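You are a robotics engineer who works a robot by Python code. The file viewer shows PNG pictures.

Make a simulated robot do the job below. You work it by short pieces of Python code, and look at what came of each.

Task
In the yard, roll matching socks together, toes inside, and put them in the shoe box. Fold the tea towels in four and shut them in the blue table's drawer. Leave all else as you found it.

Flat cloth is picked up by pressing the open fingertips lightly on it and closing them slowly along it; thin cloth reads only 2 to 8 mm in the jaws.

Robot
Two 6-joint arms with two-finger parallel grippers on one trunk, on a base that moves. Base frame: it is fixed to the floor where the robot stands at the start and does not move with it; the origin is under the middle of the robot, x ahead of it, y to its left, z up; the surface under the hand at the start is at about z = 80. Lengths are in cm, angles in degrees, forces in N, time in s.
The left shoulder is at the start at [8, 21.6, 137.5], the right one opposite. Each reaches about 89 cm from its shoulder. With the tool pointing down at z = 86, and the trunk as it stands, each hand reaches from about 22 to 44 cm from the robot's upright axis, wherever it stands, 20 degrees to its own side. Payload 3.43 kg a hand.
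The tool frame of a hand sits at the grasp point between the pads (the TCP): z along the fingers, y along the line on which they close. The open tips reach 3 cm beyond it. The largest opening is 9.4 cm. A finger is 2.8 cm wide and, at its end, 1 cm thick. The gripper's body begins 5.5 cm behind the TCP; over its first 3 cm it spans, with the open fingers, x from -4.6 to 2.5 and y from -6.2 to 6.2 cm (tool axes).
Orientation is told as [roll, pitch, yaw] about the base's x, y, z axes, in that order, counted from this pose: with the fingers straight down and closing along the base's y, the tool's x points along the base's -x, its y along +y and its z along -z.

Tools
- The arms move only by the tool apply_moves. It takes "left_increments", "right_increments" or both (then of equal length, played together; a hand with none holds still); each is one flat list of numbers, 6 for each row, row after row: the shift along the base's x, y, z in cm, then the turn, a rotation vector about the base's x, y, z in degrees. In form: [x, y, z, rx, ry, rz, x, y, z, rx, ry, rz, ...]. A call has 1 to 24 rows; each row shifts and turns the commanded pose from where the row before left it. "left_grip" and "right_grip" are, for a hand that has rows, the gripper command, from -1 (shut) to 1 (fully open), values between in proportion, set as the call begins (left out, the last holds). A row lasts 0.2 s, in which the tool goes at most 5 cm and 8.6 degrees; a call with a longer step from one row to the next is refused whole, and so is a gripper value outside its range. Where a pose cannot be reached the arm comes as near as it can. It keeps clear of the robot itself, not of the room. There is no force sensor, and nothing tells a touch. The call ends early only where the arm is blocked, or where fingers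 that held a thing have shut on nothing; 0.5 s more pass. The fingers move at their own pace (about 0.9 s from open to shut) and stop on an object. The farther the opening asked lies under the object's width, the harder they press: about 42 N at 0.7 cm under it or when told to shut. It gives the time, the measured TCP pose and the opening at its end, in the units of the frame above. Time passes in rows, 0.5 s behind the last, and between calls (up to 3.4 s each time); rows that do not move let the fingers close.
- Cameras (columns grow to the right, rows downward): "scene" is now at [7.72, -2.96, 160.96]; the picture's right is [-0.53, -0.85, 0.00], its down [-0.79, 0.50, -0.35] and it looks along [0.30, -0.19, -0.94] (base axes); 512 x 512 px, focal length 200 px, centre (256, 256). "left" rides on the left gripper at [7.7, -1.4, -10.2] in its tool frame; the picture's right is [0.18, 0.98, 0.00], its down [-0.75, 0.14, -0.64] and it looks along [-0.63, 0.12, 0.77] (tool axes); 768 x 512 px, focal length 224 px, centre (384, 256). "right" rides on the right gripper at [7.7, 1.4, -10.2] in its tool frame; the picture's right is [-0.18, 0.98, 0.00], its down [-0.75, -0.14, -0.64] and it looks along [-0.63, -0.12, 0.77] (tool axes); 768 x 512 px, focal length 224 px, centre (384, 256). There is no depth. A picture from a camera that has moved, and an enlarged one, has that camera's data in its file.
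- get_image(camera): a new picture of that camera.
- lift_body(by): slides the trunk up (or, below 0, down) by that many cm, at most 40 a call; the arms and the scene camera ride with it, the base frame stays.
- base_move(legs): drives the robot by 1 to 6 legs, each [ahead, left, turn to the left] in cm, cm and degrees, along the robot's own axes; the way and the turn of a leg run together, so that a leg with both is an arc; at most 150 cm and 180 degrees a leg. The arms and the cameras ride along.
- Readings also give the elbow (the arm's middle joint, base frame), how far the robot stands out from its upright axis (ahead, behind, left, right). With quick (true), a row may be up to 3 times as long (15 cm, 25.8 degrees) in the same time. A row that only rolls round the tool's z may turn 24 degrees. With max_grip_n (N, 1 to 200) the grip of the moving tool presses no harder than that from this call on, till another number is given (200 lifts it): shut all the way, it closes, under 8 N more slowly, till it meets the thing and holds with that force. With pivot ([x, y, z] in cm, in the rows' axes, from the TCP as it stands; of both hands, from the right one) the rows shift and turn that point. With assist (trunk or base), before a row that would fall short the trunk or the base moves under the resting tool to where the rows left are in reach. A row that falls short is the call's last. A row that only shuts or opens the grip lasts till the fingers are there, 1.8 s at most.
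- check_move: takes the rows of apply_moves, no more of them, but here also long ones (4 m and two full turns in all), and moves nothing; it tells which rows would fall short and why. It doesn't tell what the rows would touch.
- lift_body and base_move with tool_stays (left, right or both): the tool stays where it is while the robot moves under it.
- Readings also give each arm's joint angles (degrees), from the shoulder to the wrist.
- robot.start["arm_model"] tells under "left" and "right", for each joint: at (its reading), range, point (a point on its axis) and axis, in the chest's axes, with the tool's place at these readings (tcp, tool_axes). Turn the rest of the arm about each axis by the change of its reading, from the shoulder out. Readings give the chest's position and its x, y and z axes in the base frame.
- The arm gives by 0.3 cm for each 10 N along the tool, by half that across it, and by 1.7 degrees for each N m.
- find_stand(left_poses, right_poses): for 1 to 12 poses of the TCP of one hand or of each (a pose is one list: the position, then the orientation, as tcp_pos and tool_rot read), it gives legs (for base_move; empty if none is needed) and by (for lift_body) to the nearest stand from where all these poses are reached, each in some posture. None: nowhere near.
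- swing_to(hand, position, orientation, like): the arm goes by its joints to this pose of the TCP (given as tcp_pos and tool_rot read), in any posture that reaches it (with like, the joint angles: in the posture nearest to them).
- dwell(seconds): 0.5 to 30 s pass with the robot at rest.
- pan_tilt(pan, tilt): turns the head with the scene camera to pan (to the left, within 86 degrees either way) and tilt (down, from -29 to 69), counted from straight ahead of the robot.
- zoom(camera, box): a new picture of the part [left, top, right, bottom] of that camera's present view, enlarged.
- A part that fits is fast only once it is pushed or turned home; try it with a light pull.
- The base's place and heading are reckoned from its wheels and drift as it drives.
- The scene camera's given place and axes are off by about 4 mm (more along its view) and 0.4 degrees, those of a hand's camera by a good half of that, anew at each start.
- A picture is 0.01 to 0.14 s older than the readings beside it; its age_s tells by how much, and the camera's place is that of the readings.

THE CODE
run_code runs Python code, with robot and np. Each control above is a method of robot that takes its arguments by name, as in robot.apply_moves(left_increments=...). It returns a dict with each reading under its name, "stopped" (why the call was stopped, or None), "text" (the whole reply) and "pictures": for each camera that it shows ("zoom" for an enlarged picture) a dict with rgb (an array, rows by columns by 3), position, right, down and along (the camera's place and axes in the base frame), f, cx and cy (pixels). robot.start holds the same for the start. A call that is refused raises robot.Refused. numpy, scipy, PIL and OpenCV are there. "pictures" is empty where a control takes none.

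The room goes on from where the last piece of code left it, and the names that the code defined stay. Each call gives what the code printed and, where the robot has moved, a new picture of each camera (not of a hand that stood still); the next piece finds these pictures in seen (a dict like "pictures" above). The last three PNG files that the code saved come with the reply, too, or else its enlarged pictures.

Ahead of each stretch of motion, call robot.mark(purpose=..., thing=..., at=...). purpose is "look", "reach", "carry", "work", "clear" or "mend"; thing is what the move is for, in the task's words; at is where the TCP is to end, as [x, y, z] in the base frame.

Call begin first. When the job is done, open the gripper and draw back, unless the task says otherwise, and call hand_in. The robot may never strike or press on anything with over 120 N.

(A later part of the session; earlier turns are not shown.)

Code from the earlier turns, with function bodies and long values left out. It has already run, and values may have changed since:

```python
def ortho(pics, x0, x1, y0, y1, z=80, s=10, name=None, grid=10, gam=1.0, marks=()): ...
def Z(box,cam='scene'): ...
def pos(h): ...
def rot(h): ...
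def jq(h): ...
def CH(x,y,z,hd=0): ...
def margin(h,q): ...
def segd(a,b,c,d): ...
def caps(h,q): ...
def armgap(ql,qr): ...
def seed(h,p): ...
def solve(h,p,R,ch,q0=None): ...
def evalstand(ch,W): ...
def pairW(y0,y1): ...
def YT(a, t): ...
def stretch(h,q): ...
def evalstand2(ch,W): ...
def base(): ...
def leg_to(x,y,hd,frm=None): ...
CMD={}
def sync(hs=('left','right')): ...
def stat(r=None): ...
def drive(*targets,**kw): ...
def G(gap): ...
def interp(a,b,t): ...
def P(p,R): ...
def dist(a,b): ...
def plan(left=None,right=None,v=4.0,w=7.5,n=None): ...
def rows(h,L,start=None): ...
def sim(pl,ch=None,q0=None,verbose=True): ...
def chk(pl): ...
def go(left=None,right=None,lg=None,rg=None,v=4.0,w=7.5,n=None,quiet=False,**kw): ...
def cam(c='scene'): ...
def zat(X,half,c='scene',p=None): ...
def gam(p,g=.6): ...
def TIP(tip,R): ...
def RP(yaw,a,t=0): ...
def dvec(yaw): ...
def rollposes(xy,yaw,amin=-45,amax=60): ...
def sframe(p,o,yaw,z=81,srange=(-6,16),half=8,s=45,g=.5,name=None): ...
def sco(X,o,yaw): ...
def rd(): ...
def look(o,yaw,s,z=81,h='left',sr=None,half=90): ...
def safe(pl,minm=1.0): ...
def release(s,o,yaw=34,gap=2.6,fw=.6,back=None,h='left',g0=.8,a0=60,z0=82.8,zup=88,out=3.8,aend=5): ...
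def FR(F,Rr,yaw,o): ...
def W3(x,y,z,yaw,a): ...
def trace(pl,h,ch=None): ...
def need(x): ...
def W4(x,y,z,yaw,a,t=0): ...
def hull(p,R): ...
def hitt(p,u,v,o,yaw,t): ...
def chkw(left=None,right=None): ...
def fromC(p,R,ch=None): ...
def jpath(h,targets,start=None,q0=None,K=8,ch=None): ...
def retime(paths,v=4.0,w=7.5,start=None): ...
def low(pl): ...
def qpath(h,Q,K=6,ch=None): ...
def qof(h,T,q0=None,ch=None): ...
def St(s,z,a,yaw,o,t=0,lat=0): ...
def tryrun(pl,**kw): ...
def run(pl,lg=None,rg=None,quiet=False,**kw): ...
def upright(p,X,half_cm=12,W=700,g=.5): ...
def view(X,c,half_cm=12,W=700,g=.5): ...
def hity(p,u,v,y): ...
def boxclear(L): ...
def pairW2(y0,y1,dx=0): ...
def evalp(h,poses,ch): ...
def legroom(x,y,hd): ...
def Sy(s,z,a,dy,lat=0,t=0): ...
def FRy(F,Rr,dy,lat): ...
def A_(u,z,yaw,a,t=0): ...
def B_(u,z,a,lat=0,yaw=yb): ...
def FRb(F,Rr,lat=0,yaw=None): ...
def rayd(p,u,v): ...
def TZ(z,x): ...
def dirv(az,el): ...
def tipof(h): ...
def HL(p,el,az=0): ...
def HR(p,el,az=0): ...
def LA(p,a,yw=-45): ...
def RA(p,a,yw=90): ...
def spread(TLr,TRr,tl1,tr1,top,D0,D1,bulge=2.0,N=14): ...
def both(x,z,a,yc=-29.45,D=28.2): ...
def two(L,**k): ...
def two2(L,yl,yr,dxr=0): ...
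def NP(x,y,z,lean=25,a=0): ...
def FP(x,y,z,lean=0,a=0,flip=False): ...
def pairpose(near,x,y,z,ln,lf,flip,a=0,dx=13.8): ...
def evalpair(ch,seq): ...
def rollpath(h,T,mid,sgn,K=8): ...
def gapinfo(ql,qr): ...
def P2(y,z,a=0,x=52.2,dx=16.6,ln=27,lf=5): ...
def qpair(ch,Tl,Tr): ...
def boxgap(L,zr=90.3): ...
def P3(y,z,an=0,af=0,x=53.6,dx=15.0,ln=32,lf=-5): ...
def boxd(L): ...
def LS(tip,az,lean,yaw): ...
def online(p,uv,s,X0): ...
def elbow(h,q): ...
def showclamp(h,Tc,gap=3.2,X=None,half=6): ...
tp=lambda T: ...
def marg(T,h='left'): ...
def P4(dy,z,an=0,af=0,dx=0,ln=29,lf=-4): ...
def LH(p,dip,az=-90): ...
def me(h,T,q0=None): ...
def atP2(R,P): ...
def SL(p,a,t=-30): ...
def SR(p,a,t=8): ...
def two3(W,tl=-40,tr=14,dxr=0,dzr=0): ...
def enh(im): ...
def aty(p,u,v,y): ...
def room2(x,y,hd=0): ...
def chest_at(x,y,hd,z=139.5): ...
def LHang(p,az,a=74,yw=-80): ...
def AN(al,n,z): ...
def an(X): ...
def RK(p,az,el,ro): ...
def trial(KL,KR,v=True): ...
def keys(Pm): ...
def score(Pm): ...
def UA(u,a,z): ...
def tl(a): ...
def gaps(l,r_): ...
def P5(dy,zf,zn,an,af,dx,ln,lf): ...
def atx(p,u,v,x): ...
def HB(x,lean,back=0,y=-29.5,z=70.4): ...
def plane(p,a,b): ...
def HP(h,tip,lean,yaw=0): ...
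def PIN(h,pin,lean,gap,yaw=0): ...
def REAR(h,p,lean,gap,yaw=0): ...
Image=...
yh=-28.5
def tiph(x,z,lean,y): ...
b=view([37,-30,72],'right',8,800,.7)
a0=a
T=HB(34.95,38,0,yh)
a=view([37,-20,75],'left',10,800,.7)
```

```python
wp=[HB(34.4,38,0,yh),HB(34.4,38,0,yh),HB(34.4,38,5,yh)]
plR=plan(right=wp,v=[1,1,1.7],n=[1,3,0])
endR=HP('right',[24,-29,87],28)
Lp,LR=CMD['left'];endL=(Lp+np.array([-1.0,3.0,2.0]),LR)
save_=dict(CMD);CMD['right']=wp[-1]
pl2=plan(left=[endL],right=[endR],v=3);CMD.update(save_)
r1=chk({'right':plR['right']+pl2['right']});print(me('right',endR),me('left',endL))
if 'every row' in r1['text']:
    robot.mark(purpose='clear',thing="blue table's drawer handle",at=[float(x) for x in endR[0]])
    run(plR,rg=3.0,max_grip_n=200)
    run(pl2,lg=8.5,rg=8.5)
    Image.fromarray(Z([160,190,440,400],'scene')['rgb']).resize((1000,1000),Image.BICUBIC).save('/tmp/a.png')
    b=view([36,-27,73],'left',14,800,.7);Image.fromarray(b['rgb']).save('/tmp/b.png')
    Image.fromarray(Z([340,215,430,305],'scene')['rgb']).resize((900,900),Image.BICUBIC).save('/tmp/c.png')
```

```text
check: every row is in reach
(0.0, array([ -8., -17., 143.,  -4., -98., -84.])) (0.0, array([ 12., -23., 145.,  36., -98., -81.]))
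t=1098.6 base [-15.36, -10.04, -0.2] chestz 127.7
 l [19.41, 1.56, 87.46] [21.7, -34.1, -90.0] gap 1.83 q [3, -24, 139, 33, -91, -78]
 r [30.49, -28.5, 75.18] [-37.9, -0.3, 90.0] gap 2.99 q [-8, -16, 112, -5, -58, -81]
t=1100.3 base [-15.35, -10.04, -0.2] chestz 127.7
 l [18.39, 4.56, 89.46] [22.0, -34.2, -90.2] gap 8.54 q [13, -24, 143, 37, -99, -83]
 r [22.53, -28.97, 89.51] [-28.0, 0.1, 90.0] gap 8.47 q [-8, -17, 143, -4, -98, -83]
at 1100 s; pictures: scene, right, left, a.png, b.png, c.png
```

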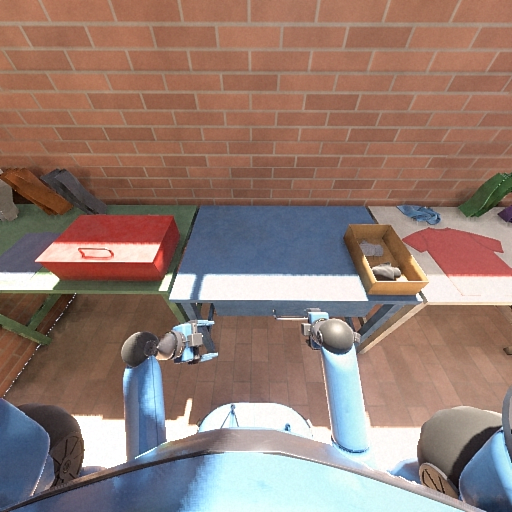

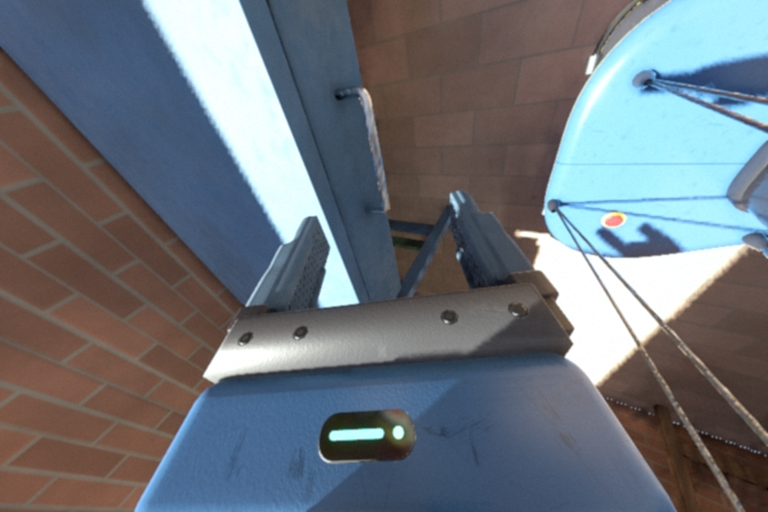

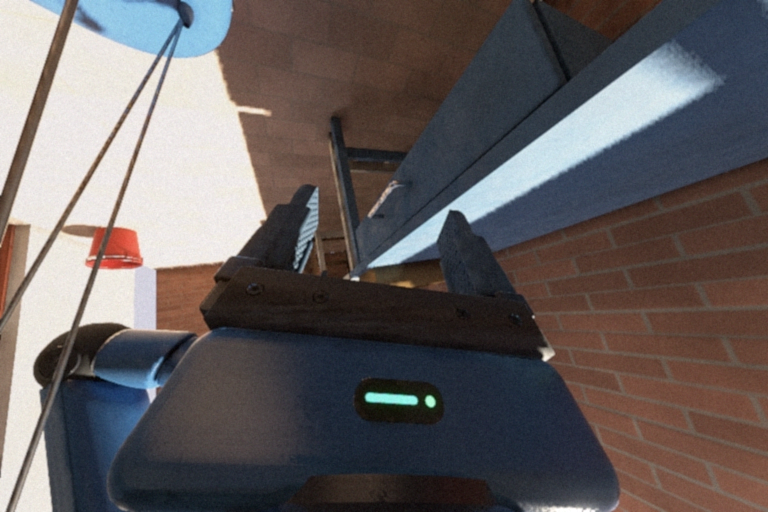

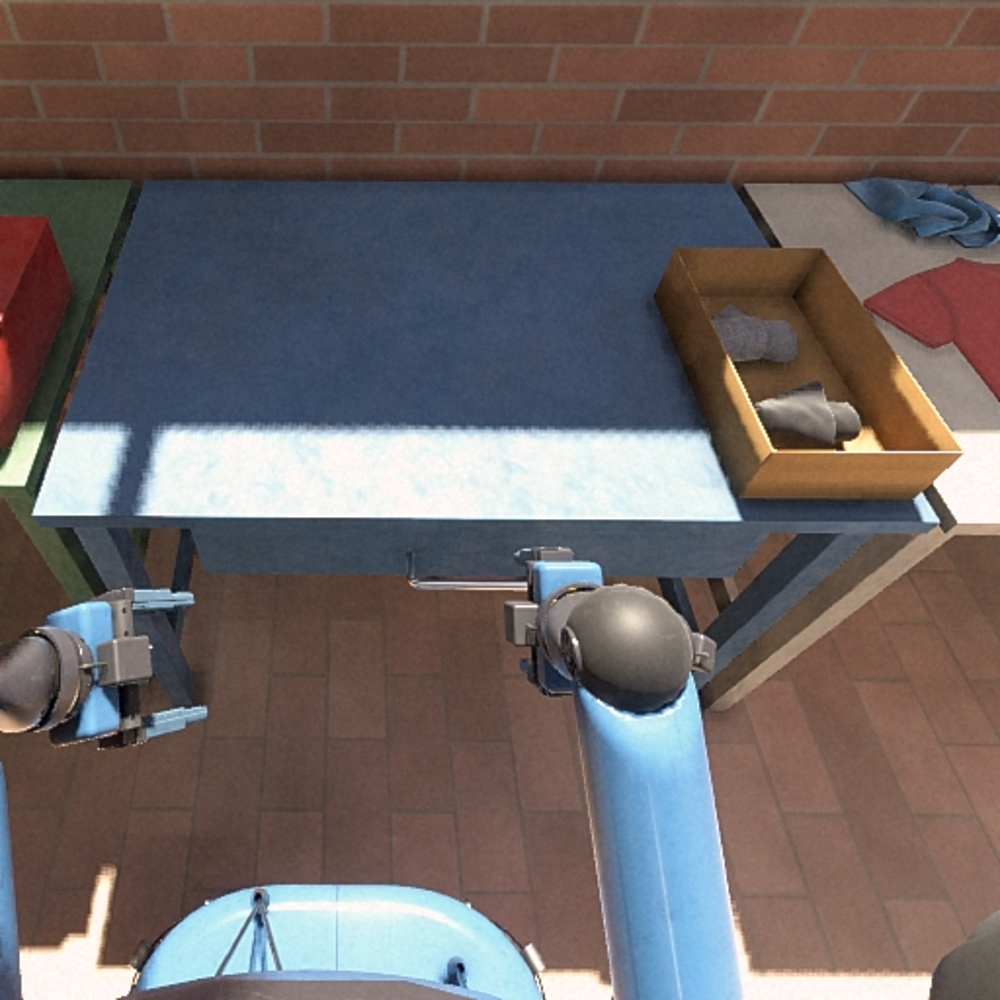

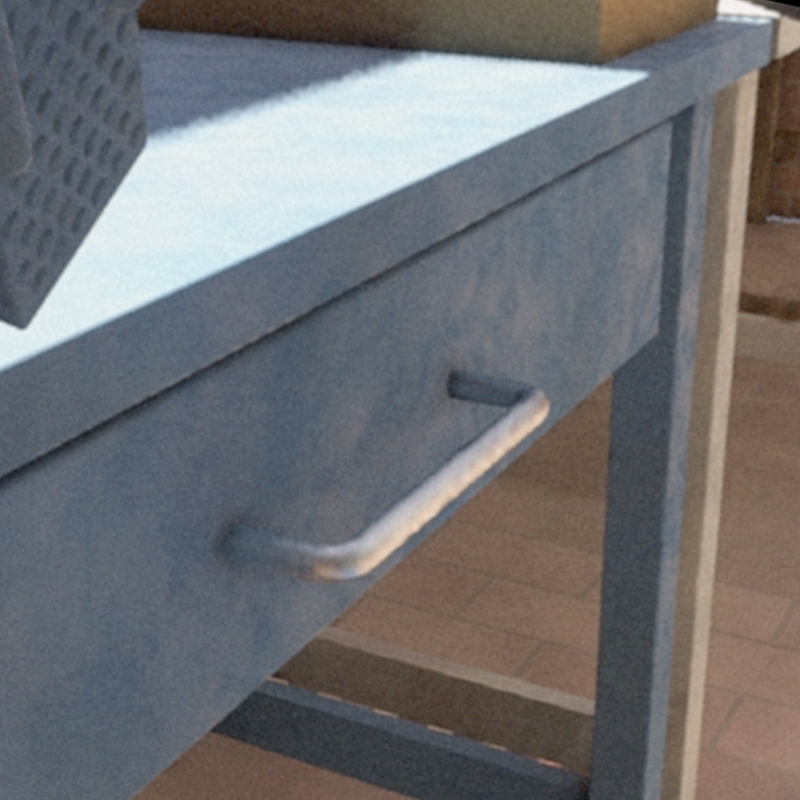

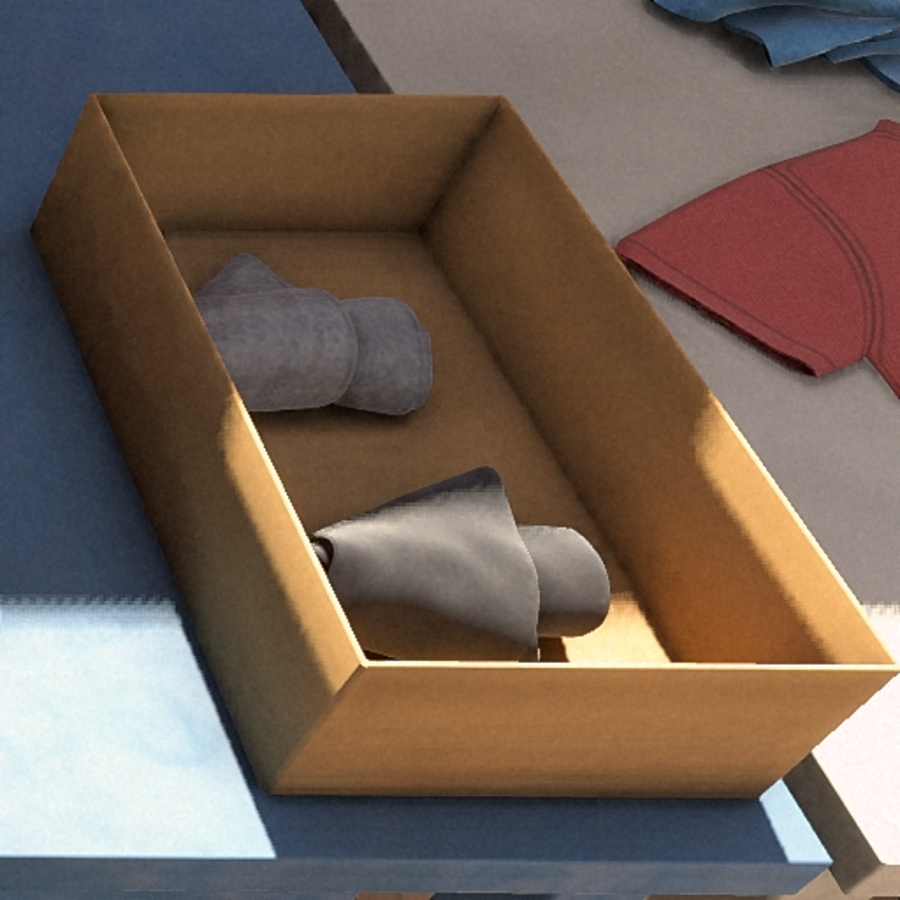

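```python
a=view([34.4,-27,70.4],'left',11,700,.8);b=view([34.4,-27,70.4],'right',11,700,.8)
o=[ortho([p],29,41,-38,-16,z=70.4,s=25,grid=2) for p in (a,b)]
Image.fromarray(np.hstack(o)).save('/tmp/a.png')
s0=robot.start['pictures']['scene'];s1=cam('scene')
o=[ortho([p],30,110,-130,60,z=80,s=5,grid=10) for p in (s0,s1)]
Image.fromarray(np.vstack(o)).save('/tmp/b.png')
```

```text
at 1100 s; pictures: a.png, b.png
```

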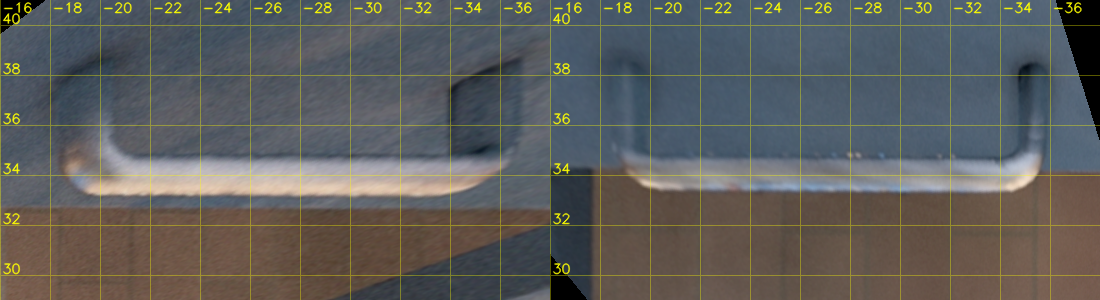

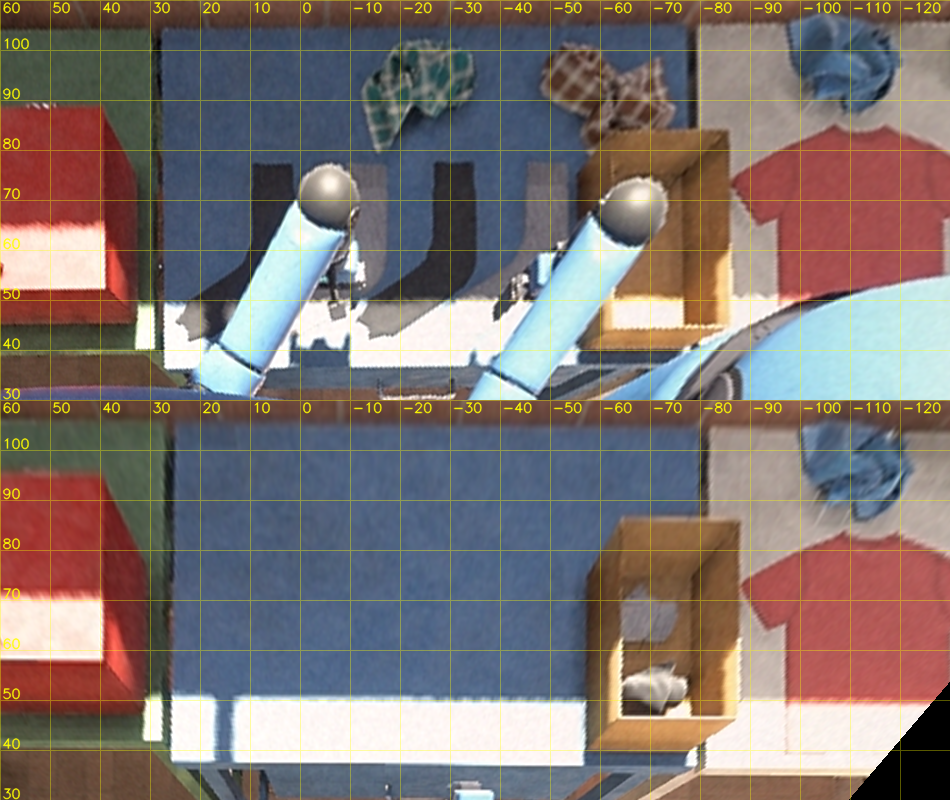

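Request:
hand_in()

```text
Handed in.
```

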